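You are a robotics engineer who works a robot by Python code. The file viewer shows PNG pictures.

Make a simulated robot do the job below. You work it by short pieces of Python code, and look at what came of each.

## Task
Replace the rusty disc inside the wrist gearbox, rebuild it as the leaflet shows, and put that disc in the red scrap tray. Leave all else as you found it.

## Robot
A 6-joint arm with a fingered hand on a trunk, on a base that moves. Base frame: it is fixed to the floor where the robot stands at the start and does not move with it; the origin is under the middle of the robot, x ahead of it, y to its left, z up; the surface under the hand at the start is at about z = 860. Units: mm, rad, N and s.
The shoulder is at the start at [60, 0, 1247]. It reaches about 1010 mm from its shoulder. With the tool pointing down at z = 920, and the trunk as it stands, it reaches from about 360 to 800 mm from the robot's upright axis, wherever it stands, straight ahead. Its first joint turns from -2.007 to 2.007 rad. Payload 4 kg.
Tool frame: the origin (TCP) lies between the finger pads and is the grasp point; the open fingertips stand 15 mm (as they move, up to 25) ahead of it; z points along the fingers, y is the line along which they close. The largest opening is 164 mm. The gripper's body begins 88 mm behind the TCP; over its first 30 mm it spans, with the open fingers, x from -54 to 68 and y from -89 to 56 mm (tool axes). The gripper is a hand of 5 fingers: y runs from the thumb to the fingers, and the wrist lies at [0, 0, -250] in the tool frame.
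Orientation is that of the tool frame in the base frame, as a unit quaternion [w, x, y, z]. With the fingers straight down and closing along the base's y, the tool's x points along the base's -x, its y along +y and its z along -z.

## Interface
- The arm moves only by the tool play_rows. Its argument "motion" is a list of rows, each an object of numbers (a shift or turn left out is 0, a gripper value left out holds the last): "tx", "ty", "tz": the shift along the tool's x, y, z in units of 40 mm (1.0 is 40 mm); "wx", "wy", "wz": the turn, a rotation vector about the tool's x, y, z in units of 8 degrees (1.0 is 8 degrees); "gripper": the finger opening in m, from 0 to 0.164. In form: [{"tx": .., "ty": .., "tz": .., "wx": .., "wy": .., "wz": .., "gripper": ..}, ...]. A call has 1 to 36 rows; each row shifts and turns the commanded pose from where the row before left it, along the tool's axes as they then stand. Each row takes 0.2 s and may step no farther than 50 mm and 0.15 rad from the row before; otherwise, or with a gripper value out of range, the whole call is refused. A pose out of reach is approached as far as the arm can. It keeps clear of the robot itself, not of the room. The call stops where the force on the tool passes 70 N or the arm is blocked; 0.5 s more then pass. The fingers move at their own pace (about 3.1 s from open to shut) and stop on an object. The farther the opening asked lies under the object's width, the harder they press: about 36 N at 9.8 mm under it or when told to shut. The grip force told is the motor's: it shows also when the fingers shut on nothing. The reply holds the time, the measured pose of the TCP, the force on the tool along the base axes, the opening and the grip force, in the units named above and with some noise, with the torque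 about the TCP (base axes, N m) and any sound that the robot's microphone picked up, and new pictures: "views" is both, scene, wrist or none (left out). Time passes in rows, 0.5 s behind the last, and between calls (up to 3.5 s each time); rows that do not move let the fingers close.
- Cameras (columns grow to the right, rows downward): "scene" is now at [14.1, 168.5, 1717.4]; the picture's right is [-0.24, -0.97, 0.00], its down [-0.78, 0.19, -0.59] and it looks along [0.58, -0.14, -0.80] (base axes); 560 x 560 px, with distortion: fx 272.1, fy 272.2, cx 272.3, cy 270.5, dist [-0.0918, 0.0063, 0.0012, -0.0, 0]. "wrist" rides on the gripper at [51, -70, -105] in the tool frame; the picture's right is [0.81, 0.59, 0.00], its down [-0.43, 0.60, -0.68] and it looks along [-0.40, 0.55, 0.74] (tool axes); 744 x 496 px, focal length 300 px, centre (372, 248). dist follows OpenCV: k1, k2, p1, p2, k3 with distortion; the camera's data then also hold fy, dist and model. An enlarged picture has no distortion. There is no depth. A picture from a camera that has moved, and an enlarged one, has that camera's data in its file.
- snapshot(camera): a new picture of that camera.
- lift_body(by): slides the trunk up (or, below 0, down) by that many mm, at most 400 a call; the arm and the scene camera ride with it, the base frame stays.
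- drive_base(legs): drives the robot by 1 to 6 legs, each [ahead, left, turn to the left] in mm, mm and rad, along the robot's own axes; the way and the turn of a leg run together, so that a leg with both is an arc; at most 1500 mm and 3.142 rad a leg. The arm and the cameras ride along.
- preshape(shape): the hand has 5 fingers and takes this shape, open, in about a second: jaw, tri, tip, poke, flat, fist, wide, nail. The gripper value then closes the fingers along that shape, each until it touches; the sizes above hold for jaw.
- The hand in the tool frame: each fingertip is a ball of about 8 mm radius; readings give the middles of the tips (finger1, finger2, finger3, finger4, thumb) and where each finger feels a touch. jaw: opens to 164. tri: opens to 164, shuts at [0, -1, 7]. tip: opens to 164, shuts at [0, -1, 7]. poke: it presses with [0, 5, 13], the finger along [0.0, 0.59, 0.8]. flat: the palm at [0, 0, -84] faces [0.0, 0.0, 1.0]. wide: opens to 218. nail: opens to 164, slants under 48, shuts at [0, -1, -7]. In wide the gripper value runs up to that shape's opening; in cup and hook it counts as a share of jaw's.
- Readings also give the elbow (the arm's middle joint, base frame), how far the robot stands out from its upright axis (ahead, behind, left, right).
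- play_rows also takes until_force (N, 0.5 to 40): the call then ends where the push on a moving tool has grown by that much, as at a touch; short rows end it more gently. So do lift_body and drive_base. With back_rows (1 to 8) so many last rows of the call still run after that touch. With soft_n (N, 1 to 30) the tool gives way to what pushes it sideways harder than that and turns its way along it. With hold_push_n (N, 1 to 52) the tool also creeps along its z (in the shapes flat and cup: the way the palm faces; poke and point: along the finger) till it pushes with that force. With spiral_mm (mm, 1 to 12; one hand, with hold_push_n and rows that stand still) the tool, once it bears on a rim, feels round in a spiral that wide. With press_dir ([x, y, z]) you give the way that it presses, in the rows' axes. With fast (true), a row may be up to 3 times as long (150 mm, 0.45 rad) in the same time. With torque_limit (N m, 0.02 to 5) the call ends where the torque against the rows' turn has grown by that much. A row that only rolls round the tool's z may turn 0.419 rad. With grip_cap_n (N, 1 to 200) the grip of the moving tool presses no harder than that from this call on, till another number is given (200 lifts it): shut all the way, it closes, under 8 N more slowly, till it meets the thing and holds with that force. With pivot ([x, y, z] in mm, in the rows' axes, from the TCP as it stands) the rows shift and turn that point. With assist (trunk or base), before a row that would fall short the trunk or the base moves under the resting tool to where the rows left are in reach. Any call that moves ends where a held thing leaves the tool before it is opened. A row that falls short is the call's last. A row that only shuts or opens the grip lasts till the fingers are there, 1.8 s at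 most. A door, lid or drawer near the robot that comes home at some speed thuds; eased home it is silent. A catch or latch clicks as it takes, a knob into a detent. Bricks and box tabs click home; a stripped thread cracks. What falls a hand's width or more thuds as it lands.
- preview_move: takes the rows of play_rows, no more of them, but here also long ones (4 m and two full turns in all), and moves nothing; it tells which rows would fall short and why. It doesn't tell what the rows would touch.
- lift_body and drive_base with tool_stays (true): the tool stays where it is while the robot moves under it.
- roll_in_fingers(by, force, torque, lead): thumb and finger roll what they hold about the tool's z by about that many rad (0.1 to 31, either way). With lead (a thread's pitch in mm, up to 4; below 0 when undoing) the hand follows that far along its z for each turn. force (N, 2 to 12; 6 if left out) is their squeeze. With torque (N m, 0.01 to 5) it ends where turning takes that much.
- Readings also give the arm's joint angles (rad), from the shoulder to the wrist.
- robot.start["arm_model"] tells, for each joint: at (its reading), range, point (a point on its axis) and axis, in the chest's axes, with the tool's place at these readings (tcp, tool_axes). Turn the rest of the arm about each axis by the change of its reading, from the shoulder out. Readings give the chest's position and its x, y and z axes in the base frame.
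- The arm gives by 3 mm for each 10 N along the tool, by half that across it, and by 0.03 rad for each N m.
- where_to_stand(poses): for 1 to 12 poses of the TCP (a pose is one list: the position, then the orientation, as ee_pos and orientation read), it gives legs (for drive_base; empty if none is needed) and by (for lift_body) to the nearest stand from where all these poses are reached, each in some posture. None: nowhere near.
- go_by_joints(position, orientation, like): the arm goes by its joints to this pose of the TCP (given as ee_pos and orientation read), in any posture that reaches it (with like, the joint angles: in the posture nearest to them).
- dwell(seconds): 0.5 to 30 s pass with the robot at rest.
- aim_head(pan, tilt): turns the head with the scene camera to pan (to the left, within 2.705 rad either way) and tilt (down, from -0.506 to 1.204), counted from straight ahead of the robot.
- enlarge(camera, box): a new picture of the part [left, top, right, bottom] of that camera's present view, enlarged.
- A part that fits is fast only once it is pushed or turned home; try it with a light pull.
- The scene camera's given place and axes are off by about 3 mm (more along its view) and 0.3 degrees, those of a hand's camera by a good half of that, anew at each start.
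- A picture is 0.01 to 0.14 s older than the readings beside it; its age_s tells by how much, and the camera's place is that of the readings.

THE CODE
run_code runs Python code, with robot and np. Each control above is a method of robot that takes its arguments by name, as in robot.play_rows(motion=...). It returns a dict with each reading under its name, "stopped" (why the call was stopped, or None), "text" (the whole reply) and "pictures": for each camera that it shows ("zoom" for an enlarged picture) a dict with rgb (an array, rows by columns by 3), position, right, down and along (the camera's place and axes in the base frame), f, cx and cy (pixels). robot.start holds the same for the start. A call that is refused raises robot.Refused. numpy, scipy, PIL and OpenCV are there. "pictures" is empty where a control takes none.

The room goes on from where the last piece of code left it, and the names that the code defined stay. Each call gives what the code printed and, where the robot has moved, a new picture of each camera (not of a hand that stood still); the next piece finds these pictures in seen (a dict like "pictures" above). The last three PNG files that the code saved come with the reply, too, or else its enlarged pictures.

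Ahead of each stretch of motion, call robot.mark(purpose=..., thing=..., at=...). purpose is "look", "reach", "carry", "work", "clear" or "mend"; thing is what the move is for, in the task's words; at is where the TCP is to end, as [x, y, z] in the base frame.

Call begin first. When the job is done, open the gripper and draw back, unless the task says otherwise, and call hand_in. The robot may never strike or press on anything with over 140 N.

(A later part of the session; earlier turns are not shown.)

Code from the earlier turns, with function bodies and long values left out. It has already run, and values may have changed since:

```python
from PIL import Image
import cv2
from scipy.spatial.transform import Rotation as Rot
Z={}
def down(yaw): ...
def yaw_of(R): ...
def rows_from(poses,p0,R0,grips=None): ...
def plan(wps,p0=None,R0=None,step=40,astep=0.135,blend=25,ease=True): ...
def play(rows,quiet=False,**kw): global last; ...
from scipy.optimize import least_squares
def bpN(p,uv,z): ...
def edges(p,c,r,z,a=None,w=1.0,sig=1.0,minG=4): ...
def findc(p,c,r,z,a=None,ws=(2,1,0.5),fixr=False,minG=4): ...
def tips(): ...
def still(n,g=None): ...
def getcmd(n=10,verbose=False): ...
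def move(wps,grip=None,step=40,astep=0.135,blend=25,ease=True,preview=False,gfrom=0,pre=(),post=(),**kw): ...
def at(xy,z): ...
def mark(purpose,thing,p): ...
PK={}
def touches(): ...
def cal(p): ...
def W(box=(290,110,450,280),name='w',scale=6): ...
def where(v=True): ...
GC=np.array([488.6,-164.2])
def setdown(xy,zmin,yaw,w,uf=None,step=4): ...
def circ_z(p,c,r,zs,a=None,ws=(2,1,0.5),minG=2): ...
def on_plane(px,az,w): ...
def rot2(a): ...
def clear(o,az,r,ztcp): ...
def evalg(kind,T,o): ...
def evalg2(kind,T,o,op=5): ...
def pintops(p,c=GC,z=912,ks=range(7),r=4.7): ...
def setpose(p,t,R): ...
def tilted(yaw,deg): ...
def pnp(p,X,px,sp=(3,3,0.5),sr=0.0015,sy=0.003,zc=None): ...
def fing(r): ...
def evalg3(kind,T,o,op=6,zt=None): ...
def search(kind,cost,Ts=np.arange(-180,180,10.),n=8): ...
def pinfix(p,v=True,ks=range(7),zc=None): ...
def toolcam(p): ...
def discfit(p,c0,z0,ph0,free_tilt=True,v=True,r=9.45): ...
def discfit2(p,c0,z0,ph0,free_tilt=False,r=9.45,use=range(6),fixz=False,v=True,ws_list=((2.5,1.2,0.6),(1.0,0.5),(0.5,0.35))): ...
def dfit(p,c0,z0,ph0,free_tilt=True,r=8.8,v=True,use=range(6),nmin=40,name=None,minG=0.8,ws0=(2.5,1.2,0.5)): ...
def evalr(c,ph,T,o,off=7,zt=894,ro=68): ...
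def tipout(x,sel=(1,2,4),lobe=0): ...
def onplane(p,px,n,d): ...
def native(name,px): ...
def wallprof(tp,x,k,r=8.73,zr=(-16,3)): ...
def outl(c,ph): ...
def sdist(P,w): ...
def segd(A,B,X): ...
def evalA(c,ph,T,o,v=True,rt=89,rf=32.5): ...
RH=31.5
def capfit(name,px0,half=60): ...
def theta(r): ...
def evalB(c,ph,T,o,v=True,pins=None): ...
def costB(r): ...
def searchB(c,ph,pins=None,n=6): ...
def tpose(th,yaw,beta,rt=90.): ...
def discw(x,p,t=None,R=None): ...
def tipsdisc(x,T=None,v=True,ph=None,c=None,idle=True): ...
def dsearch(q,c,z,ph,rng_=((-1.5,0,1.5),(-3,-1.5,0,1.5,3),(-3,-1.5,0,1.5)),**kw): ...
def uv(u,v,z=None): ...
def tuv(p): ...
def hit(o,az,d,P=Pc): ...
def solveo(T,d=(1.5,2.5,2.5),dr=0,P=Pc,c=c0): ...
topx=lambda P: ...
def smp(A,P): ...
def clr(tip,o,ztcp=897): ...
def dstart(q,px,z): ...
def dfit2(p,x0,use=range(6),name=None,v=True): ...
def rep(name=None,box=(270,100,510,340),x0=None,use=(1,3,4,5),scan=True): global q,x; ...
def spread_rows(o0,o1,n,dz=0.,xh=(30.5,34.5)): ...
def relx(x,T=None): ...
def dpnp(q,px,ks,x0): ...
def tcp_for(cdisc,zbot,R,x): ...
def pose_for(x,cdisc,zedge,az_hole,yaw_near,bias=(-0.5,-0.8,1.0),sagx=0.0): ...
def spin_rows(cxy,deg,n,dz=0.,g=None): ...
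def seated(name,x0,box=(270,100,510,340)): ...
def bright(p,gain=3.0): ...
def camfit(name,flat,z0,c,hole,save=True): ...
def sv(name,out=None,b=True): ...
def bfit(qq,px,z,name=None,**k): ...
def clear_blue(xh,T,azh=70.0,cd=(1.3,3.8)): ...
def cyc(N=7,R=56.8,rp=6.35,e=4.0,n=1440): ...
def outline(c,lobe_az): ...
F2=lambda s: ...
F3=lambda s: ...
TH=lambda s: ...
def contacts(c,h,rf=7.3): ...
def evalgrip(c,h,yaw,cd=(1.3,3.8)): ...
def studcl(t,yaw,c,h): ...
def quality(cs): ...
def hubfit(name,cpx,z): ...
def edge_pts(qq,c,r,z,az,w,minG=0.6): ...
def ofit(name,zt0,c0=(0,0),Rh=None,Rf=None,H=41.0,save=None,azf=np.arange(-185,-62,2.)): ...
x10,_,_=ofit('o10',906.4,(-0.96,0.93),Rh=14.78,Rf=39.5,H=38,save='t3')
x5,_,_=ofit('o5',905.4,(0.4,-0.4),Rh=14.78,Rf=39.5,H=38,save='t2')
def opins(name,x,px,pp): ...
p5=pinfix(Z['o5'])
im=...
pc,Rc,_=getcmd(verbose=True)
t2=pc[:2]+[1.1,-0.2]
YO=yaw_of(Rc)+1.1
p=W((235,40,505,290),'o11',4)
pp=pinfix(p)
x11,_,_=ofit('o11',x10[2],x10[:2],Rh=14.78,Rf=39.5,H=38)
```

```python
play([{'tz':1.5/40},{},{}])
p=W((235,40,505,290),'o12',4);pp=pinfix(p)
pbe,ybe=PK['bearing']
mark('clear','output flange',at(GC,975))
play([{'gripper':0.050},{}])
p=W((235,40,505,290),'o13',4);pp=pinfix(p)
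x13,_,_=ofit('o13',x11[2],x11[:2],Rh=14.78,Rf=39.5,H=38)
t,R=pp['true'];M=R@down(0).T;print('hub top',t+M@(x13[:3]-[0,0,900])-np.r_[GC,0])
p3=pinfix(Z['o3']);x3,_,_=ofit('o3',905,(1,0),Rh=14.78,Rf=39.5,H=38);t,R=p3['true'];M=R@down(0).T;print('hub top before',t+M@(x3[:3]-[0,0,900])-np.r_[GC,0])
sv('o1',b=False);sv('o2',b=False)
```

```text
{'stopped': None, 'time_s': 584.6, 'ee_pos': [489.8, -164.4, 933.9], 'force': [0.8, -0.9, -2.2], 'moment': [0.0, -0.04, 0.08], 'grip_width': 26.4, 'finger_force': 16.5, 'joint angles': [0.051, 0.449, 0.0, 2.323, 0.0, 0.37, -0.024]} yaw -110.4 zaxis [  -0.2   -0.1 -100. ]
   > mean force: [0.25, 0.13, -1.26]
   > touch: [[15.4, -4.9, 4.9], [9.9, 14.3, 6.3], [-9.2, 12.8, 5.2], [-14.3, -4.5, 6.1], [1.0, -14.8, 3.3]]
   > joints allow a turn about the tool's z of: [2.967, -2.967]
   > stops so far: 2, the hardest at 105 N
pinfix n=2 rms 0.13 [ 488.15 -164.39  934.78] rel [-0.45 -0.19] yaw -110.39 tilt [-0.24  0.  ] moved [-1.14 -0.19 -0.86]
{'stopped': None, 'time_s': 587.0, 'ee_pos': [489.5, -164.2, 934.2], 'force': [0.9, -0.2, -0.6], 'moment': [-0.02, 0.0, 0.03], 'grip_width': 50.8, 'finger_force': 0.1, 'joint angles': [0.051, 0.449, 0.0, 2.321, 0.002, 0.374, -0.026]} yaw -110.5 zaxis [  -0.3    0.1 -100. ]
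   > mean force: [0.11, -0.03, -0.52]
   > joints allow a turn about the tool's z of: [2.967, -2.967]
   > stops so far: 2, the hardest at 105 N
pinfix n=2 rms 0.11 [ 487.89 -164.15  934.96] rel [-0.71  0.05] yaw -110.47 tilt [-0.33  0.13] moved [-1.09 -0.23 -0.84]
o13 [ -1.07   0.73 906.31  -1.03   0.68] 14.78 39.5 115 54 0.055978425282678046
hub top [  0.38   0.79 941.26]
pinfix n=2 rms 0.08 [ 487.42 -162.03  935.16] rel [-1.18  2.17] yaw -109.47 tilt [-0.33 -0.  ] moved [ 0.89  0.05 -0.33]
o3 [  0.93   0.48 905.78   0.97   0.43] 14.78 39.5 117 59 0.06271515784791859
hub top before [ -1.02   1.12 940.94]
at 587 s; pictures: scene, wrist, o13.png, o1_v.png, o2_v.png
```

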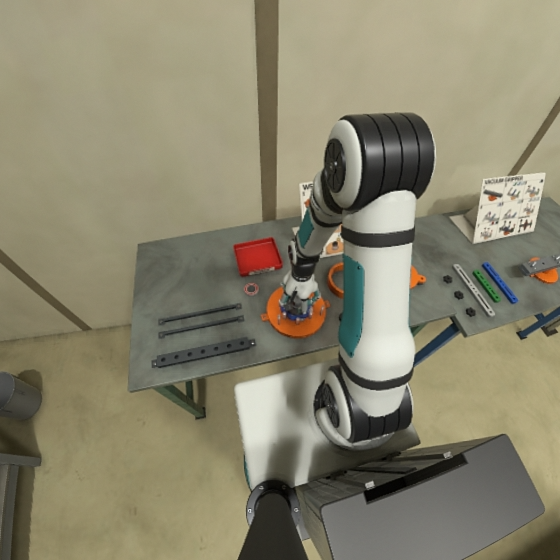

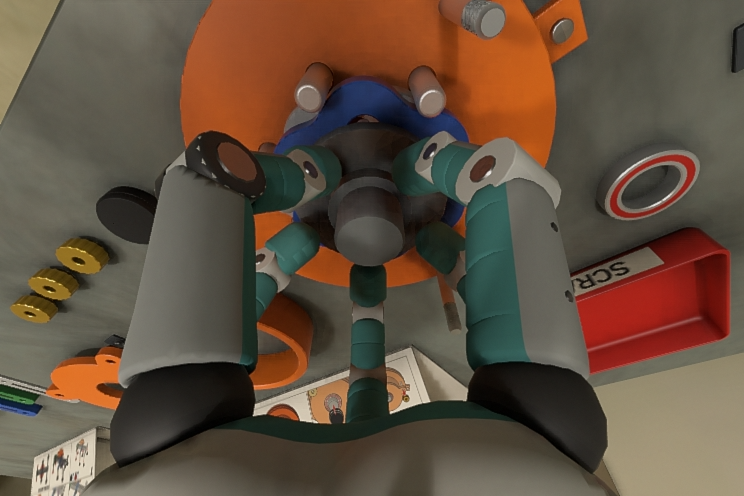

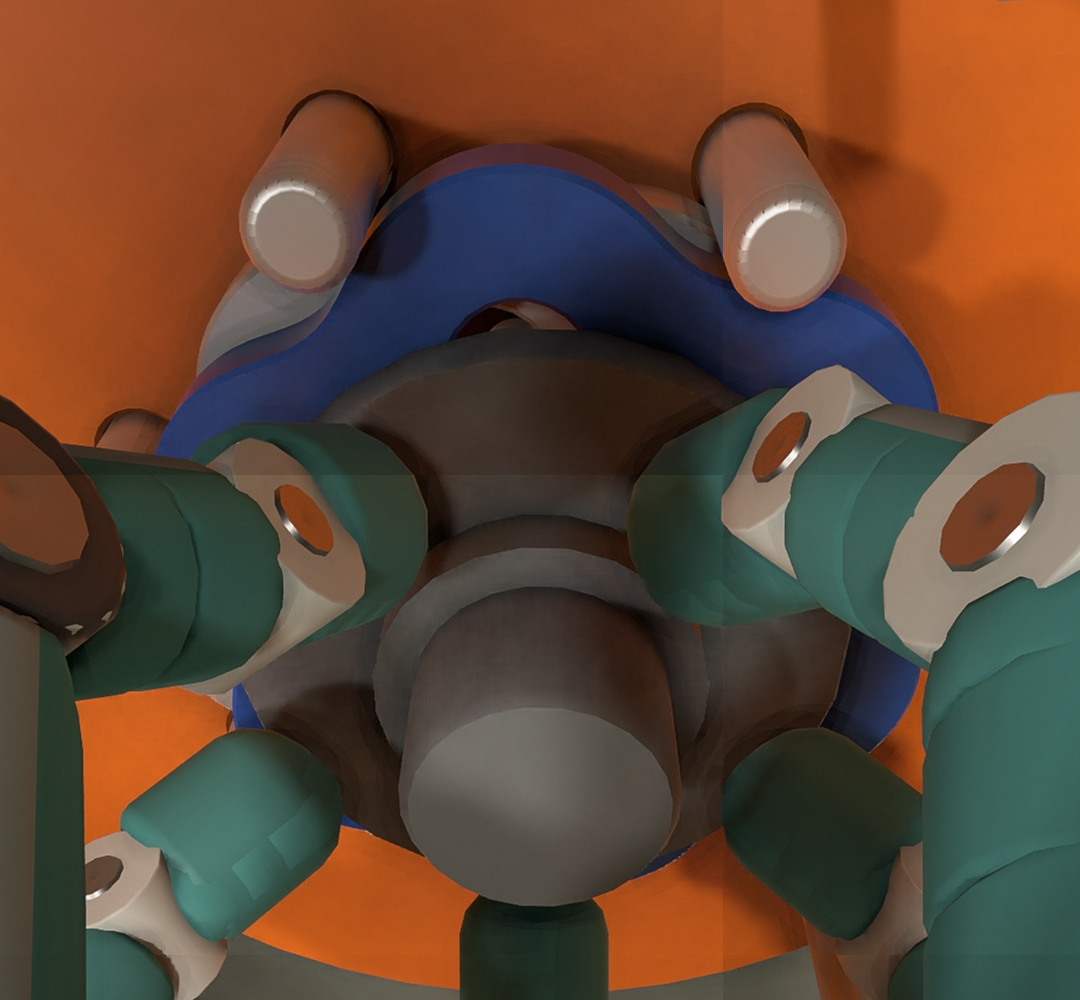

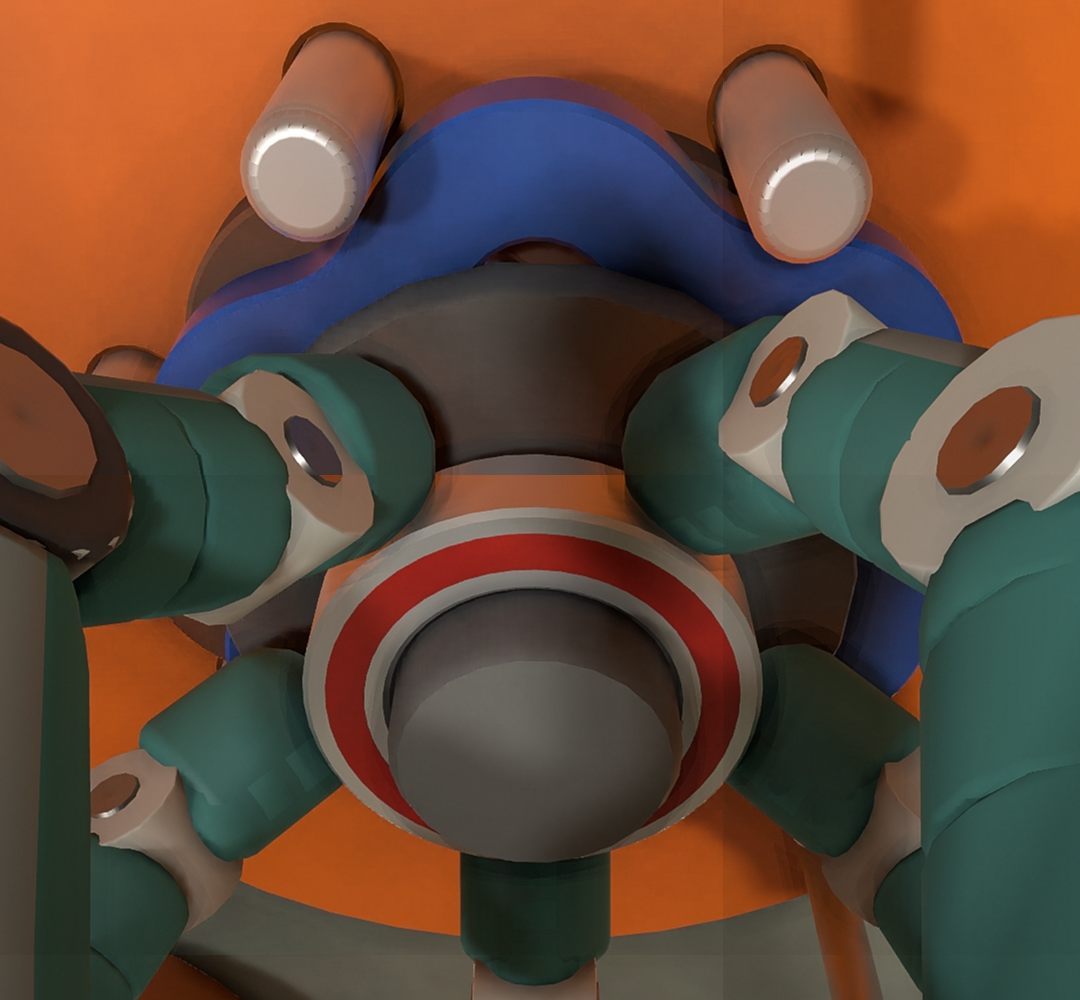

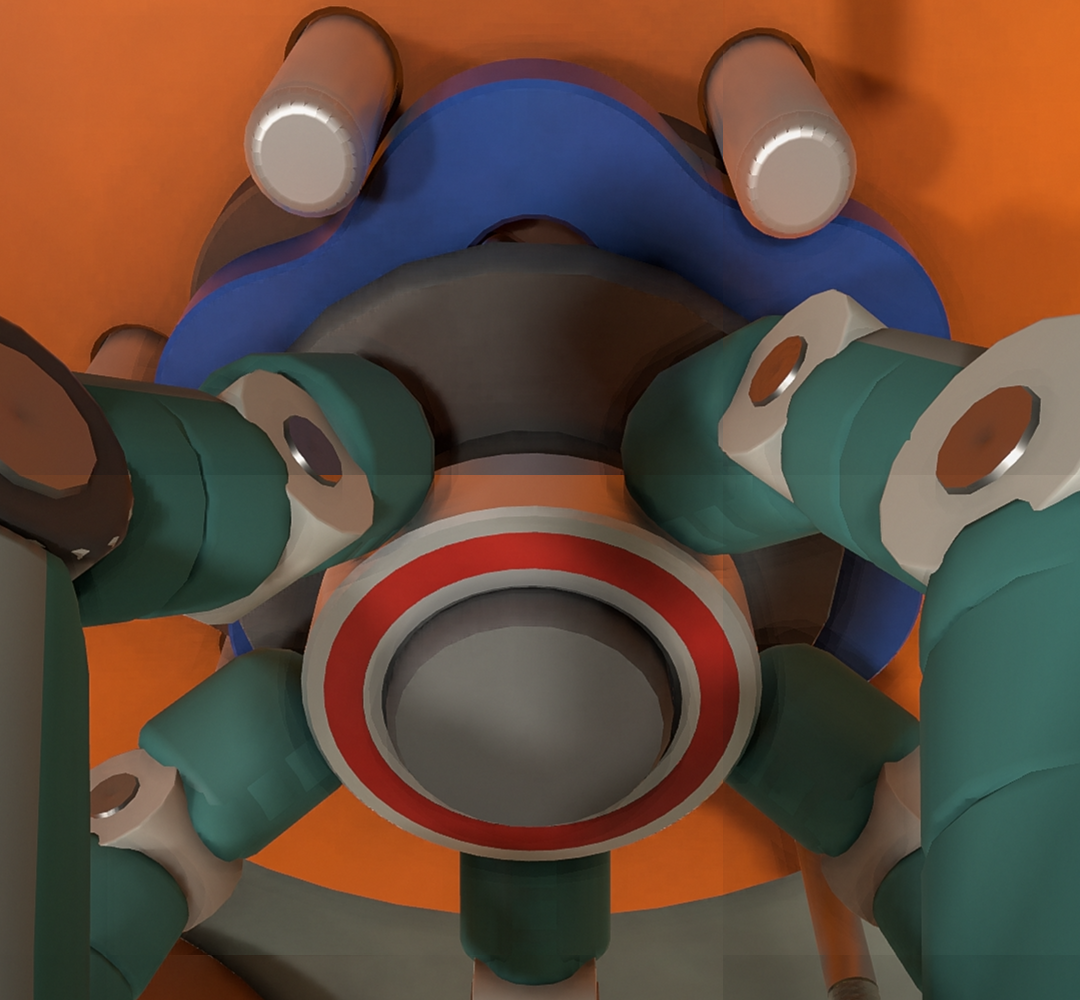

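```python
pc,Rc,_=getcmd()
mark('reach','bearing',pbe)
move([(at(pc,975),Rc),(at(pbe,965),down(ybe)),(at(pbe,897),down(ybe))],grip=68,step=32,blend=22,gfrom=0.2)
p=W((235,40,505,310),'be1',4);qq=bright(toolcam(p));print(p['true'][0])
```

```text
{'stopped': None, 'time_s': 589.5, 'ee_pos': [649.6, -75.6, 896.9], 'force': [-0.5, 0.8, -0.2], 'moment': [0.01, 0.0, 0.0], 'grip_width': 69.1, 'finger_force': 0.0, 'joint angles': [-0.234, 0.752, 0.0, 1.862, 0.009, 0.527, 0.236]} yaw -109.6 zaxis [  -0.4    0.2 -100. ]
   > joints allow a turn about the tool's z of: [2.793, -3.142]
   > stops so far: 2, the hardest at 105 N
[648.47 -74.5  896.35]
at 589 s; pictures: scene, wrist, be1.png
```

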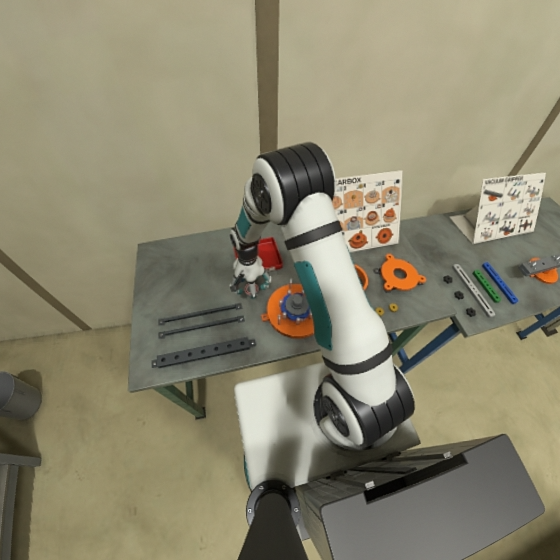

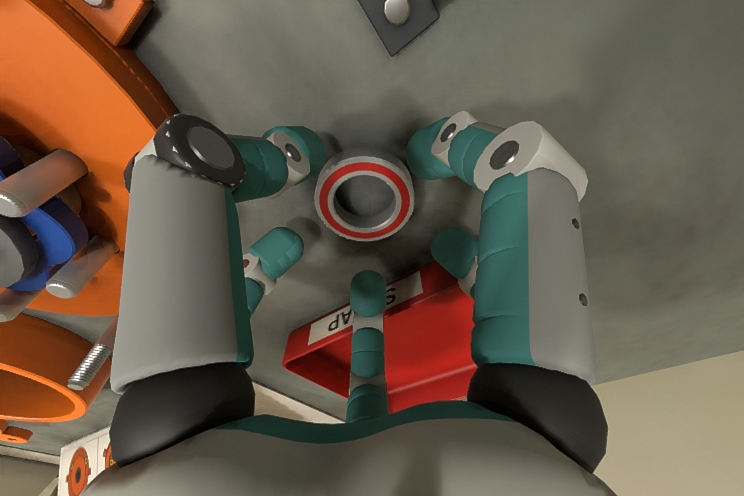

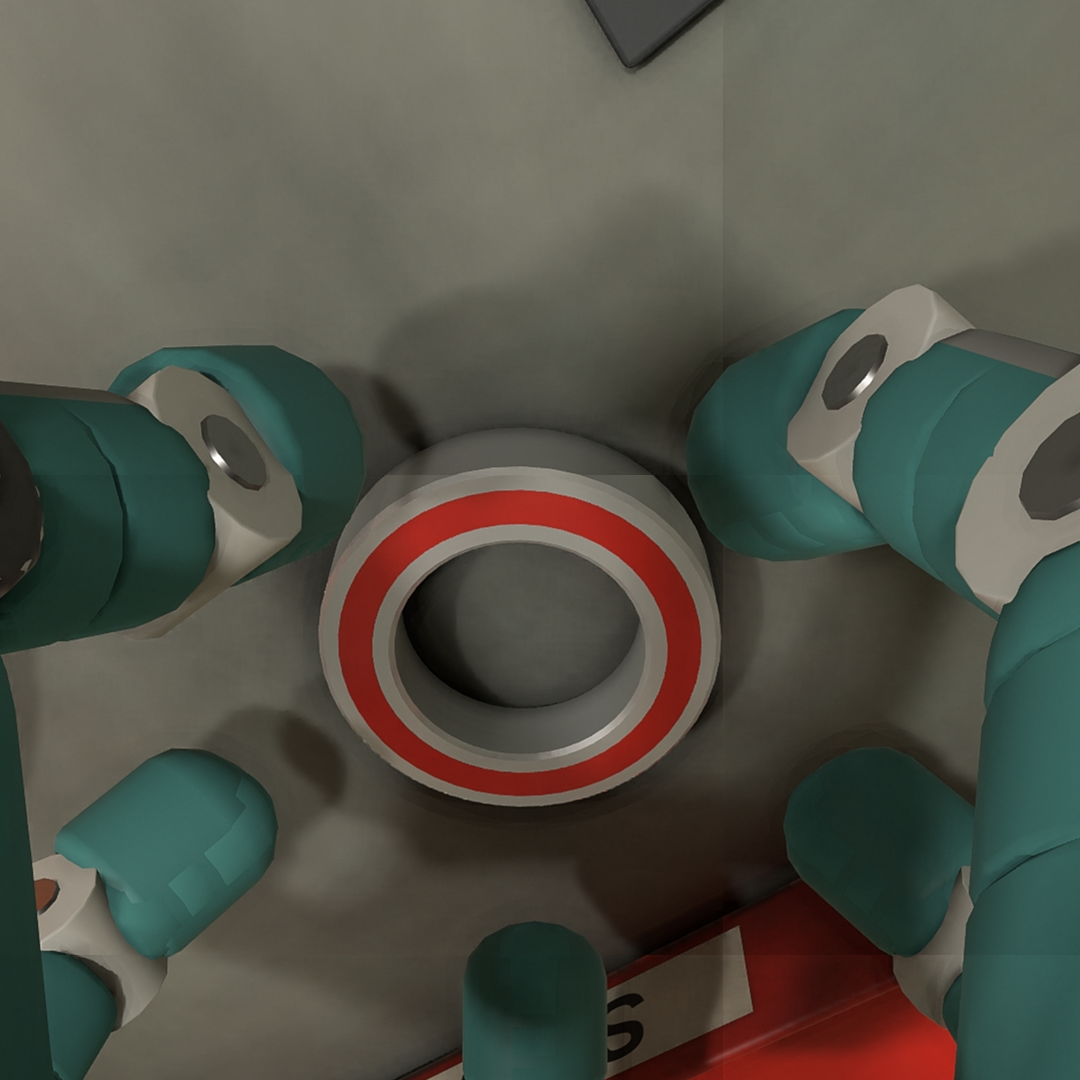

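```python
def befit(name,cpx,z,ro=23.2,ri=18.9,free=False,tilt=False,v=True):
    qq=toolcam(Z[name]);c=bpN(qq,np.array(cpx,float),z)[:2]
    im=qq['rgb'].astype(float);red=np.clip((im[...,0]-im[...,1])*2,0,255).astype(np.uint8)
    q2=dict(qq);q2['rgb']=np.dstack([red]*3);q2.pop('g',None)
    x=np.array([c[0],c[1],z,0,0,ro,ri])
    for w in (1.8,1.0,0.5):
        E=[edges(q2,x[:2],r_,x[2],np.arange(0,360,3.),w,minG=3) for r_ in x[5:7]]
        def f(y):
            n=Rot.from_rotvec([y[3]/100,y[4]/100,0]).as_matrix()[:,2];out=[]
            for e,r_ in zip(E,y[5:7]):
                d=qq['along']+((e[:,0]-qq['cx'])/qq['f'])[:,None]*qq['right']+((e[:,1]-qq['cy'])/qq['f'])[:,None]*qq['down']
                P=qq['position']+d*(((y[:3]-qq['position'])@n)/(d@n))[:,None];out.append(np.linalg.norm(P-y[:3],axis=1)-r_)
            return np.r_[np.concatenate(out),y[3:5]*(0.02 if tilt else 10),(y[2]-z)*(10 if free else 0.001),(y[5:7]-[ro,ri])*(0.001 if free else 10)]
        s=least_squares(f,x,loss='cauchy',f_scale=0.15);x=s.x
    if v: print(name,x,[len(e) for e in E],'%.3f'%np.median(np.abs(s.fun)))
    return x
xe=befit('be1',(519,640),900+872.3-896.6,free=True)
x1=befit('o1',(532,690),902.3,ro=xe[5],ri=xe[6])
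print(tips())
```

```text
be1 [  1.28  -0.87 875.7    0.    -0.    23.59  19.25] [120, 120] 0.033
o1 [ -3.34  -4.2  906.06   0.     0.    23.59  19.24] [54, 26] 0.151
[[ 39.6 -13.3   7.5]
 [ 25.7  34.1   6.6]
 [-24.8  33.8   6. ]
 [-39.8 -12.6   6.4]
 [  0.2 -42.2   6.3]]
at 589 s; pictures: none, as the robot has not moved
```

```python
pc,Rc,_=getcmd()
tg=pc[:2]+np.array([-1.5,-0.7])
move([(at(tg,880),down(ybe)),(at(tg,872),down(ybe))],step=5,blend=0,until_force=3)
print(touches(),getcmd()[0])
p=W((235,40,505,310),'be2',4);x2=befit('be2',(530,750),897,ro=23.59,ri=19.25)
```

```text
{'stopped': "stopped in row 7: the force on the tool changed by as much as was asked; the commanded pose now lies on the row's line, as far along as the tool got", 'time_s': 591.5, 'ee_pos': [648.8, -75.8, 875.3], 'force': [0.1, 0.2, 1.0], 'moment': [0.0, 0.03, 0.02], 'grip_width': 69.0, 'finger_force': 0.0, 'joint angles': [-0.232, 0.799, 0.0, 1.85, 0.009, 0.492, 0.234]} yaw -109.5 zaxis [  -0.4    0.2 -100. ]
   > joints allow a turn about the tool's z of: [2.793, -3.142]
   > stops so far: 2, the hardest at 105 N
   > stopped in row 7: the force on the tool changed by as much as was asked; the commanded pose now lies on the row's line, as far along as the tool got
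[None, None, None, None, None] [647.99 -75.9  875.7 ]
be2 [  0.16   0.22 896.31   0.    -0.01  23.59  19.25] [120, 120] 0.038
at 591 s; pictures: scene, wrist, be2.png
```

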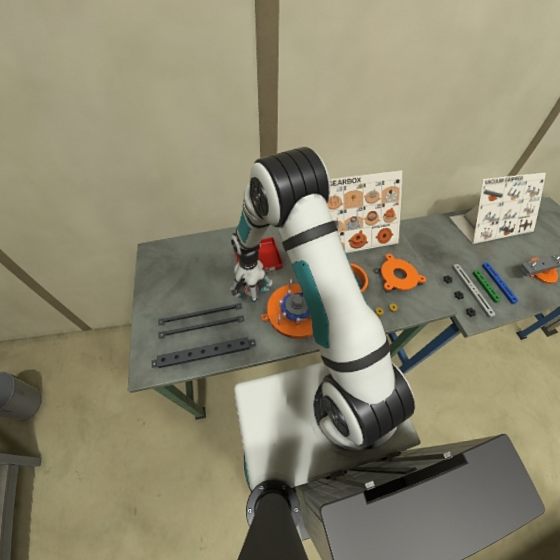

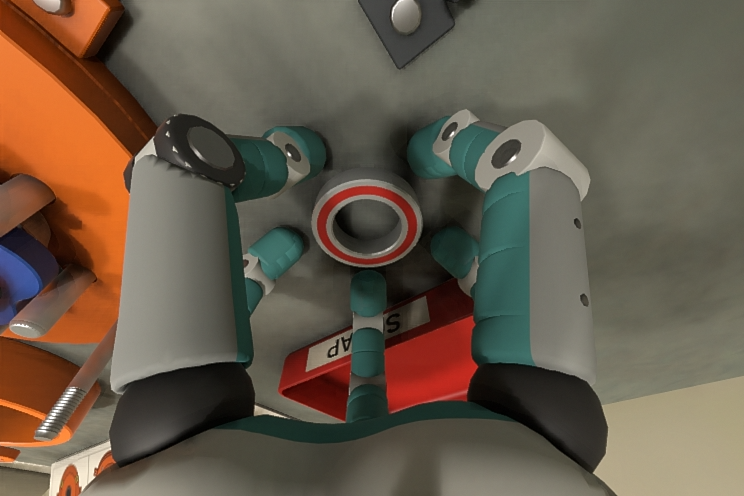

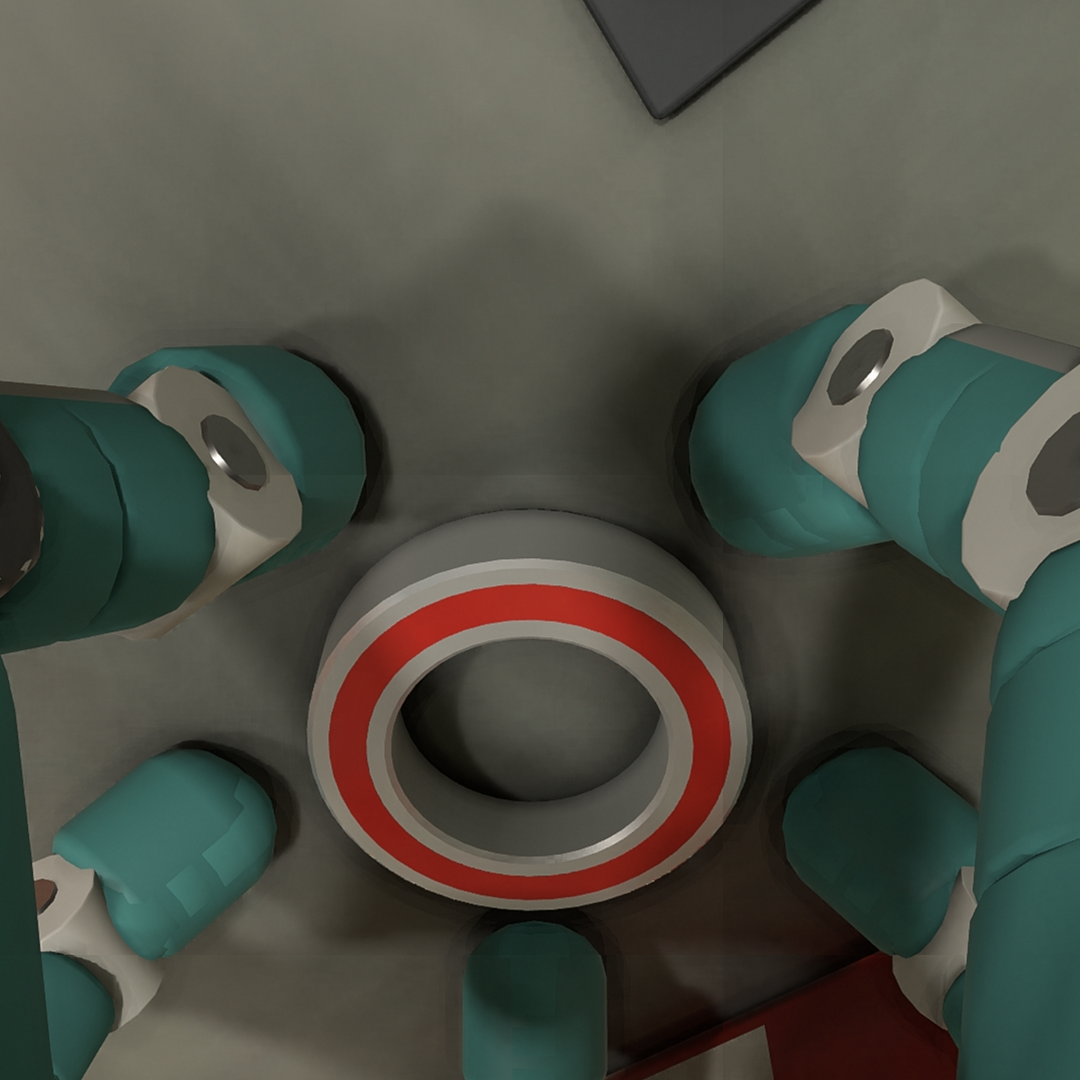

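```python
play([{'tz':0.7/40,'gripper':0.0}]+still(8),grip_cap_n=7)
print(touches(),getcmd()[0])
p=W((235,40,505,310),'be3',4);x2=befit('be3',(530,750),896.5,ro=23.59,ri=19.25,tilt=True)
```

```text
{'stopped': None, 'time_s': 594.2, 'ee_pos': [649.5, -76.0, 875.5], 'force': [0.6, 0.7, 2.8], 'moment': [0.07, -0.08, 0.03], 'grip_width': 49.6, 'finger_force': 7.6, 'joint angles': [-0.23, 0.799, 0.0, 1.85, 0.012, 0.489, 0.229]} yaw -109.5 zaxis [   0.1    0.6 -100. ]
   > mean force: [0.45, 0.85, 2.56]
   > touch: [[24.7, -9.2, 6.7], [15.7, 20.4, 8.6], [-15.5, 19.8, 5.5], [-24.7, -8.3, 6.3], [-0.5, -26.3, 6.0]]
   > joints allow a turn about the tool's z of: [2.793, -3.142]
   > stops so far: 2, the hardest at 105 N
[[24.7, -9.2, 6.7], [15.7, 20.4, 8.6], [-15.5, 19.8, 5.5], [-24.7, -8.3, 6.3], [-0.5, -26.3, 6.0]] [648.16 -76.09 875.1 ]
be3 [  0.32   0.29 896.48   0.04  -0.79  23.59  19.25] [120, 120] 0.014
at 594 s; pictures: scene, wrist, be3.png
```

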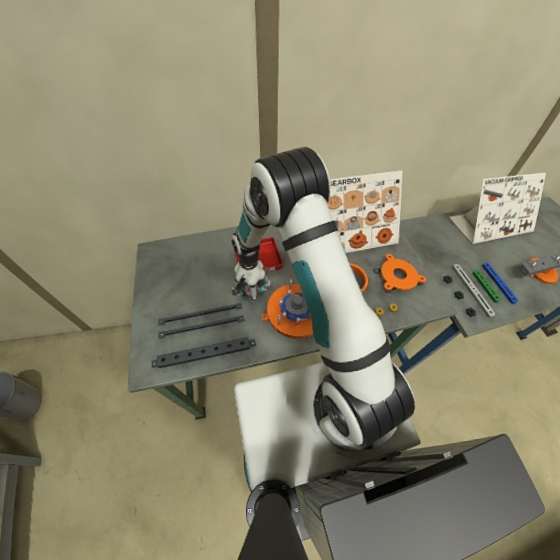

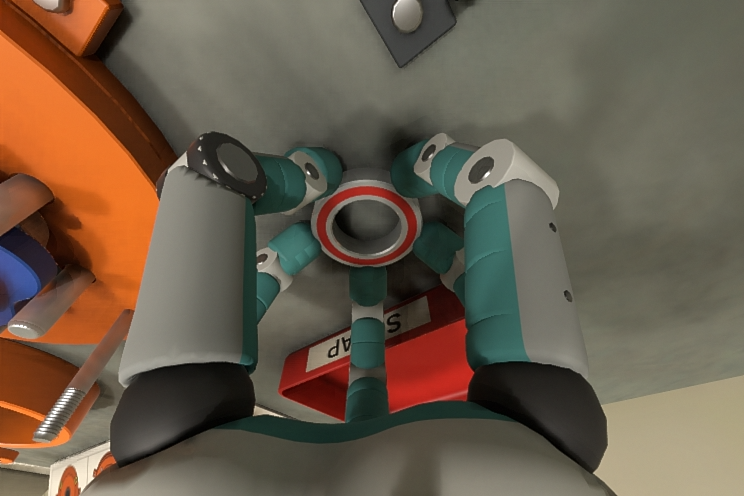

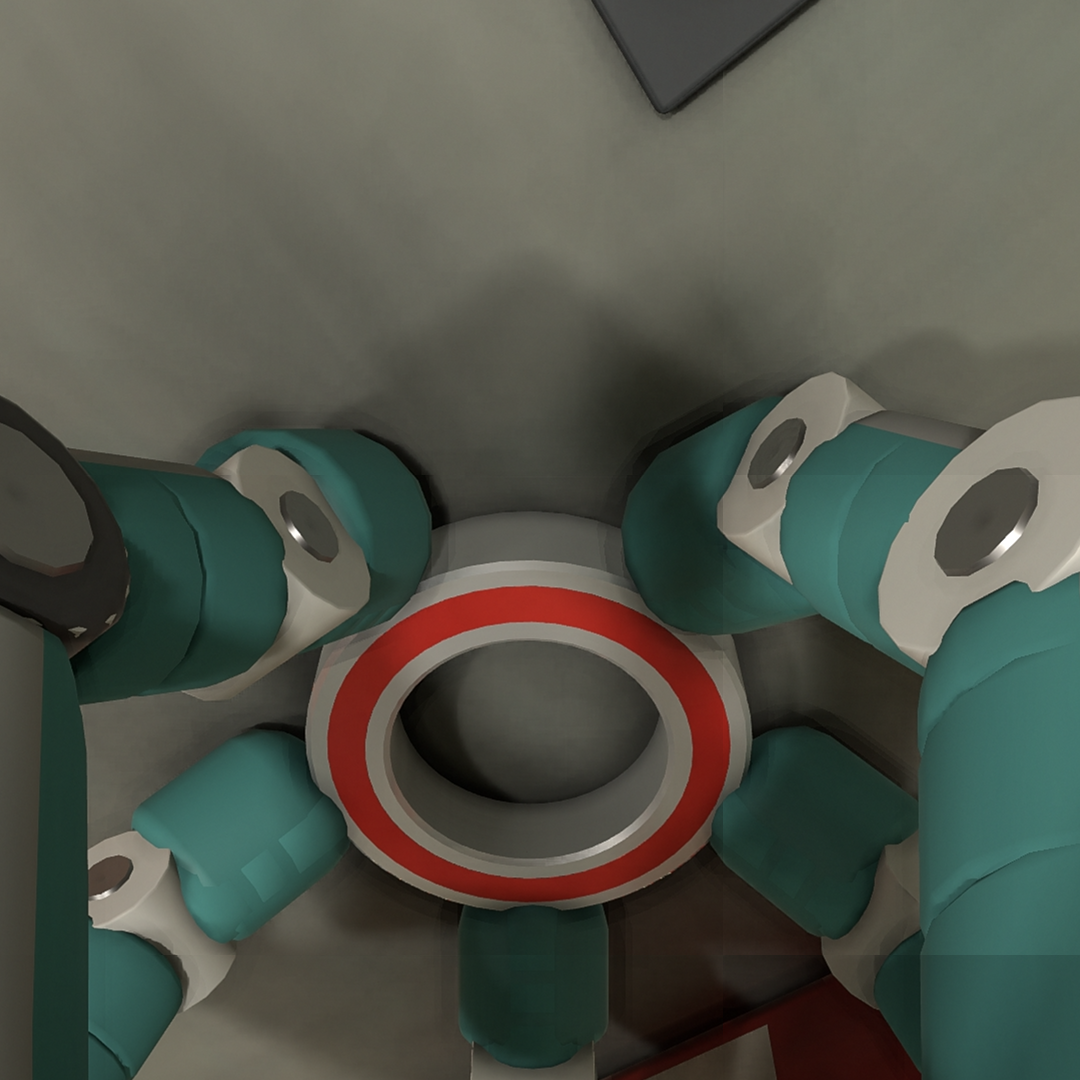

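```python
pc,Rc,_=getcmd()
mark('carry','bearing',at(GC,933))
move([(at(pc,890),Rc)],step=6,post=still(2))
print(touches())
p=W((235,40,505,310),'be4',4);x2=befit('be4',(530,750),896.5,ro=23.59,ri=19.25,tilt=True)
```

```text
{'stopped': None, 'time_s': 595.5, 'ee_pos': [648.0, -75.9, 889.2], 'force': [-0.2, 0.3, -1.0], 'moment': [0.01, 0.01, 0.0], 'grip_width': 49.5, 'finger_force': 6.5, 'joint angles': [-0.23, 0.766, 0.0, 1.862, 0.009, 0.515, 0.232]} yaw -109.6 zaxis [  -0.2    0.3 -100. ]
   > mean force: [0.22, -0.47, -0.94]
   > touch: [[24.0, -8.1, 5.5], [15.6, 19.5, 5.7], [-14.7, 20.0, 5.8], [-25.1, -7.6, 6.0], [-0.2, -26.5, 6.4]]
   > joints allow a turn about the tool's z of: [2.793, -3.142]
   > stops so far: 2, the hardest at 105 N
[[24.0, -8.1, 5.5], [15.6, 19.5, 5.7], [-14.7, 20.0, 5.8], [-25.1, -7.6, 6.0], [-0.2, -26.5, 6.4]]
be4 [  0.41   0.3  896.36  -0.32  -0.67  23.59  19.25] [120, 120] 0.012
at 596 s; pictures: scene, wrist, be4.png
```

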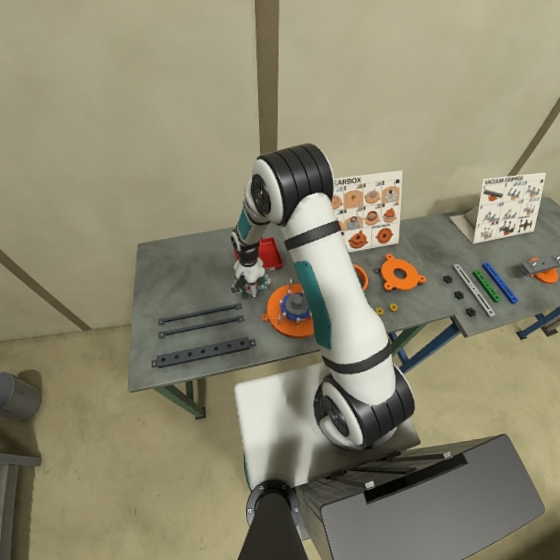

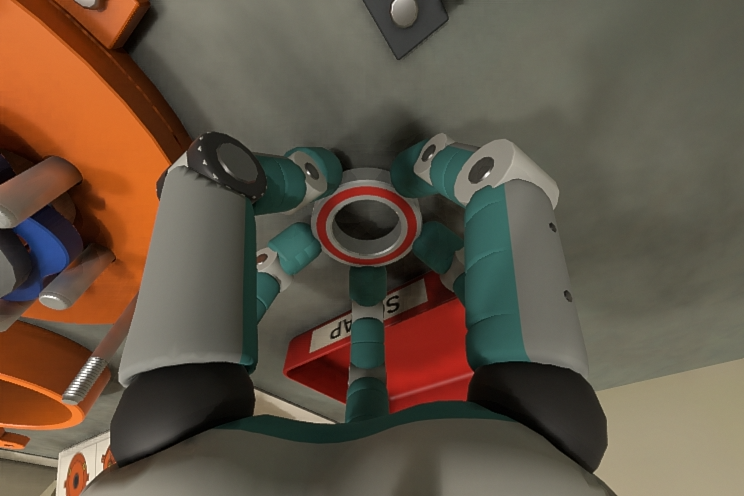

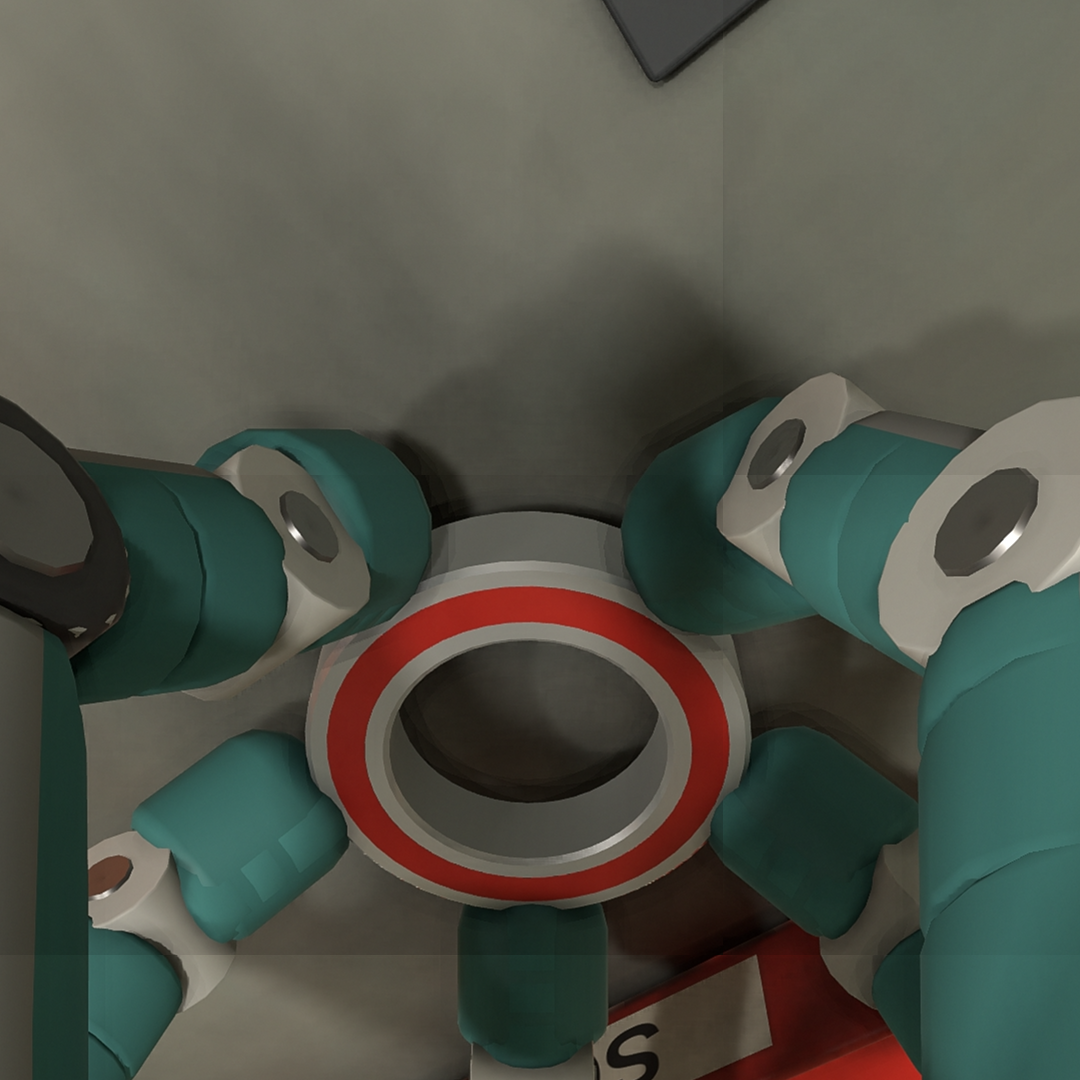

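```python
pc,Rc,_=getcmd()
tg=GC+np.array([0.4,0.8])-rot2(ybe)@x2[:2]+[0.7,0.3]
ps2,p0,R0=plan([(at(pc,985),Rc),(at(tg,985),down(ybe)),(at(tg,972),down(ybe))],pc,Rc,step=24,blend=14)
ps3,_,_=plan([(at(tg,961.5),down(ybe))],ps2[-1][0],ps2[-1][1],step=6)
play(rows_from(ps2+ps3,p0,R0)+still(1))
print(touches())
p=W((235,40,505,310),'be5',4);x2=befit('be5',(530,750),896.5,ro=23.59,ri=19.25,tilt=True);pp=pinfix(p)
t,R=pp['true'];M=R@down(0).T;print('bearing',t+M@(x2[:3]-[0,0,900])-np.r_[GC,0])
```

```text
{'stopped': None, 'time_s': 599.0, 'ee_pos': [490.1, -163.1, 961.5], 'force': [0.1, 0.5, -1.4], 'moment': [-0.01, 0.03, -0.02], 'grip_width': 49.4, 'finger_force': 8.0, 'joint angles': [0.044, 0.368, 0.0, 2.332, -0.009, 0.443, -0.026]} yaw -109.5 zaxis [  -0.5   -0.3 -100. ]
   > touch: [[24.3, -8.8, 5.7], [14.8, 20.2, 6.6], [-15.3, 19.4, 6.4], [-25.4, -9.1, 5.9], [-0.1, -26.2, 5.9]]
   > joints allow a turn about the tool's z of: [2.967, -2.967]
   > stops so far: 2, the hardest at 105 N
[[24.3, -8.8, 5.7], [14.8, 20.2, 6.6], [-15.3, 19.4, 6.4], [-25.4, -9.1, 5.9], [-0.1, -26.2, 5.9]]
be5 [  0.44   0.19 896.59   1.08  -0.42  23.59  19.25] [120, 120] 0.013
pinfix n=2 rms 0.17 [ 488.82 -162.68  962.09] rel [0.22 1.52] yaw -109.49 tilt [-0.48 -0.24] moved [ 0.09  0.65 -0.11]
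bearing [  0.24   1.03 958.69]
at 599 s; pictures: scene, wrist, be5.png
```

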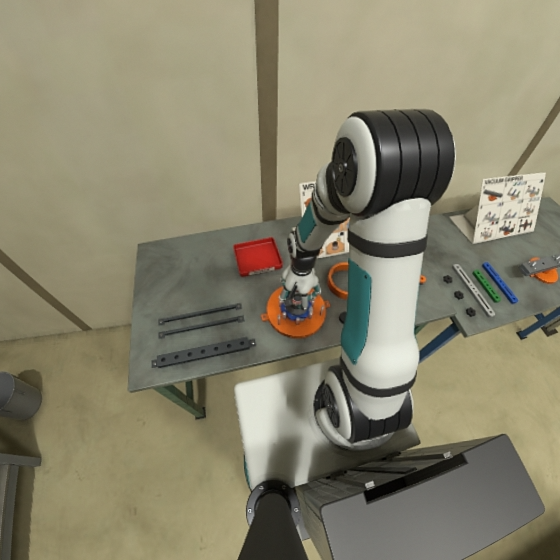

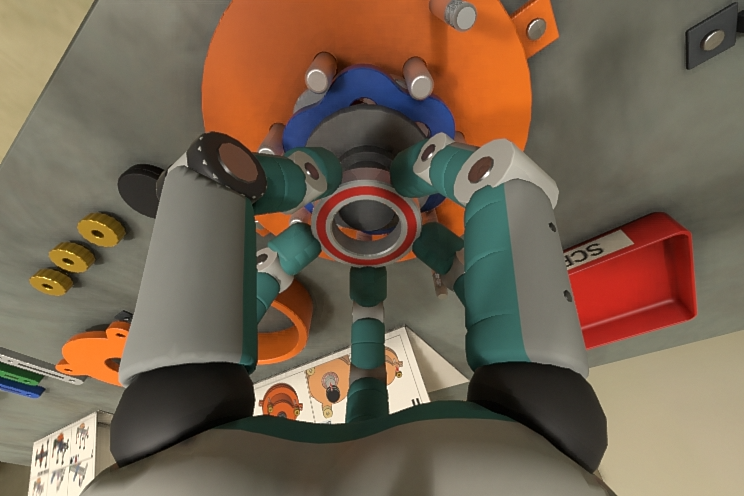

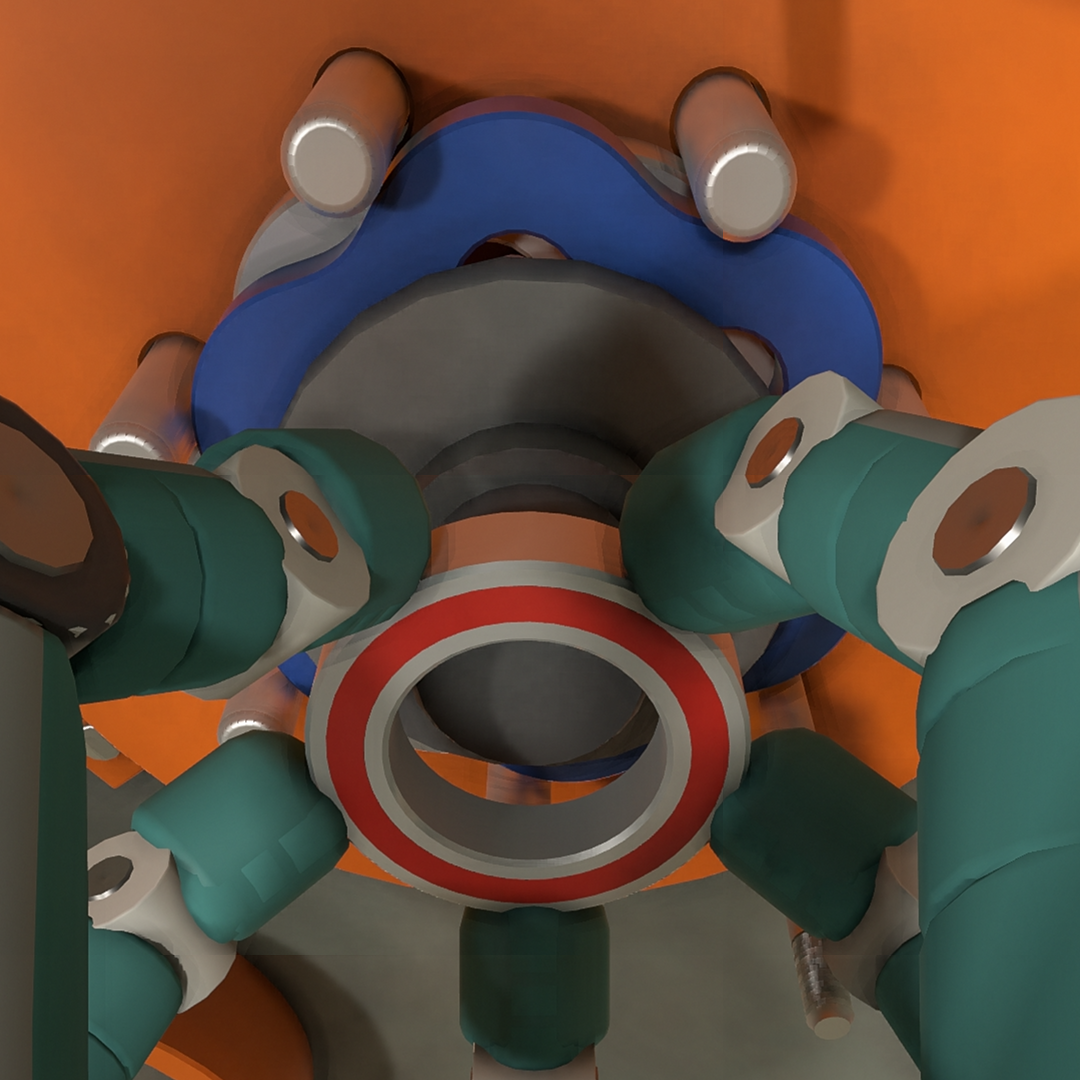

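```python
pc,Rc,_=getcmd()
move([(at(pc[:2]+[0.1,-0.2],930.5),Rc)],step=3.6,until_force=2.5)
print(touches())
p=W((235,40,505,310),'be6',4);x2=befit('be6',(530,750),896.5,ro=23.59,ri=19.25,tilt=True);pp=pinfix(p)
t,R=pp['true'];M=R@down(0).T;print('bearing',t+M@(x2[:3]-[0,0,900])-np.r_[GC,0])
x1=befit('o1',(532,690),902.3,ro=23.59,ri=19.25);x1=befit('o1',(532,680),901,ro=23.59,ri=19.25);p1=pinfix(Z['o1']);t,R=p1['true'];M=R@down(0).T;print('before',t+M@(x1[:3]-[0,0,900])-np.r_[GC,0])
```

```text
{'stopped': "stopped in row 10: the force on the tool changed by as much as was asked; the commanded pose now lies on the row's line, as far along as the tool got", 'time_s': 601.7, 'ee_pos': [490.1, -162.6, 933.7], 'force': [-0.9, -0.4, 0.7], 'moment': [0.01, -0.02, -0.02], 'grip_width': 49.7, 'finger_force': 7.1, 'joint angles': [0.044, 0.454, 0.0, 2.318, -0.01, 0.372, -0.024]} yaw -109.5 zaxis [  -0.5   -0.3 -100. ]
   > touch: [[23.6, -7.9, 6.1], [14.6, 19.4, 6.1], [-15.2, 20.7, 5.4], [-24.8, -8.7, 6.5], [-0.7, -25.6, 6.1]]
   > joints allow a turn about the tool's z of: [2.967, -2.967]
   > stops so far: 2, the hardest at 105 N
   > stopped in row 10: the force on the tool changed by as much as was asked; the commanded pose now lies on the row's line, as far along as the tool got
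[[23.6, -7.9, 6.1], [14.6, 19.4, 6.1], [-15.2, 20.7, 5.4], [-24.8, -8.7, 6.5], [-0.7, -25.6, 6.1]]
be6 [  0.5    0.3  896.77   0.29   0.18  23.59  19.25] [101, 80] 0.015
pinfix n=2 rms 0.06 [ 489.25 -163.04  933.17] rel [0.65 1.16] yaw -109.56 tilt [-0.52 -0.13] moved [0.13 0.44 0.87]
bearing [  0.75   0.58 929.94]
o1 [ -3.31  -4.17 906.02   0.     0.    23.59  19.25] [56, 25] 0.155
o1 [ -3.8   -4.46 905.07  -0.    -0.    23.59  19.6 ] [46, 42] 0.139
pinfix n=2 rms 0.02 [ 487.27 -164.16  927.6 ] rel [-1.33  0.04] yaw -109.54 tilt [-0.01  0.  ] moved [-0.65  0.02  0.36]
before [ -4.26   5.11 932.68]
at 602 s; pictures: scene, wrist, be6.png
```

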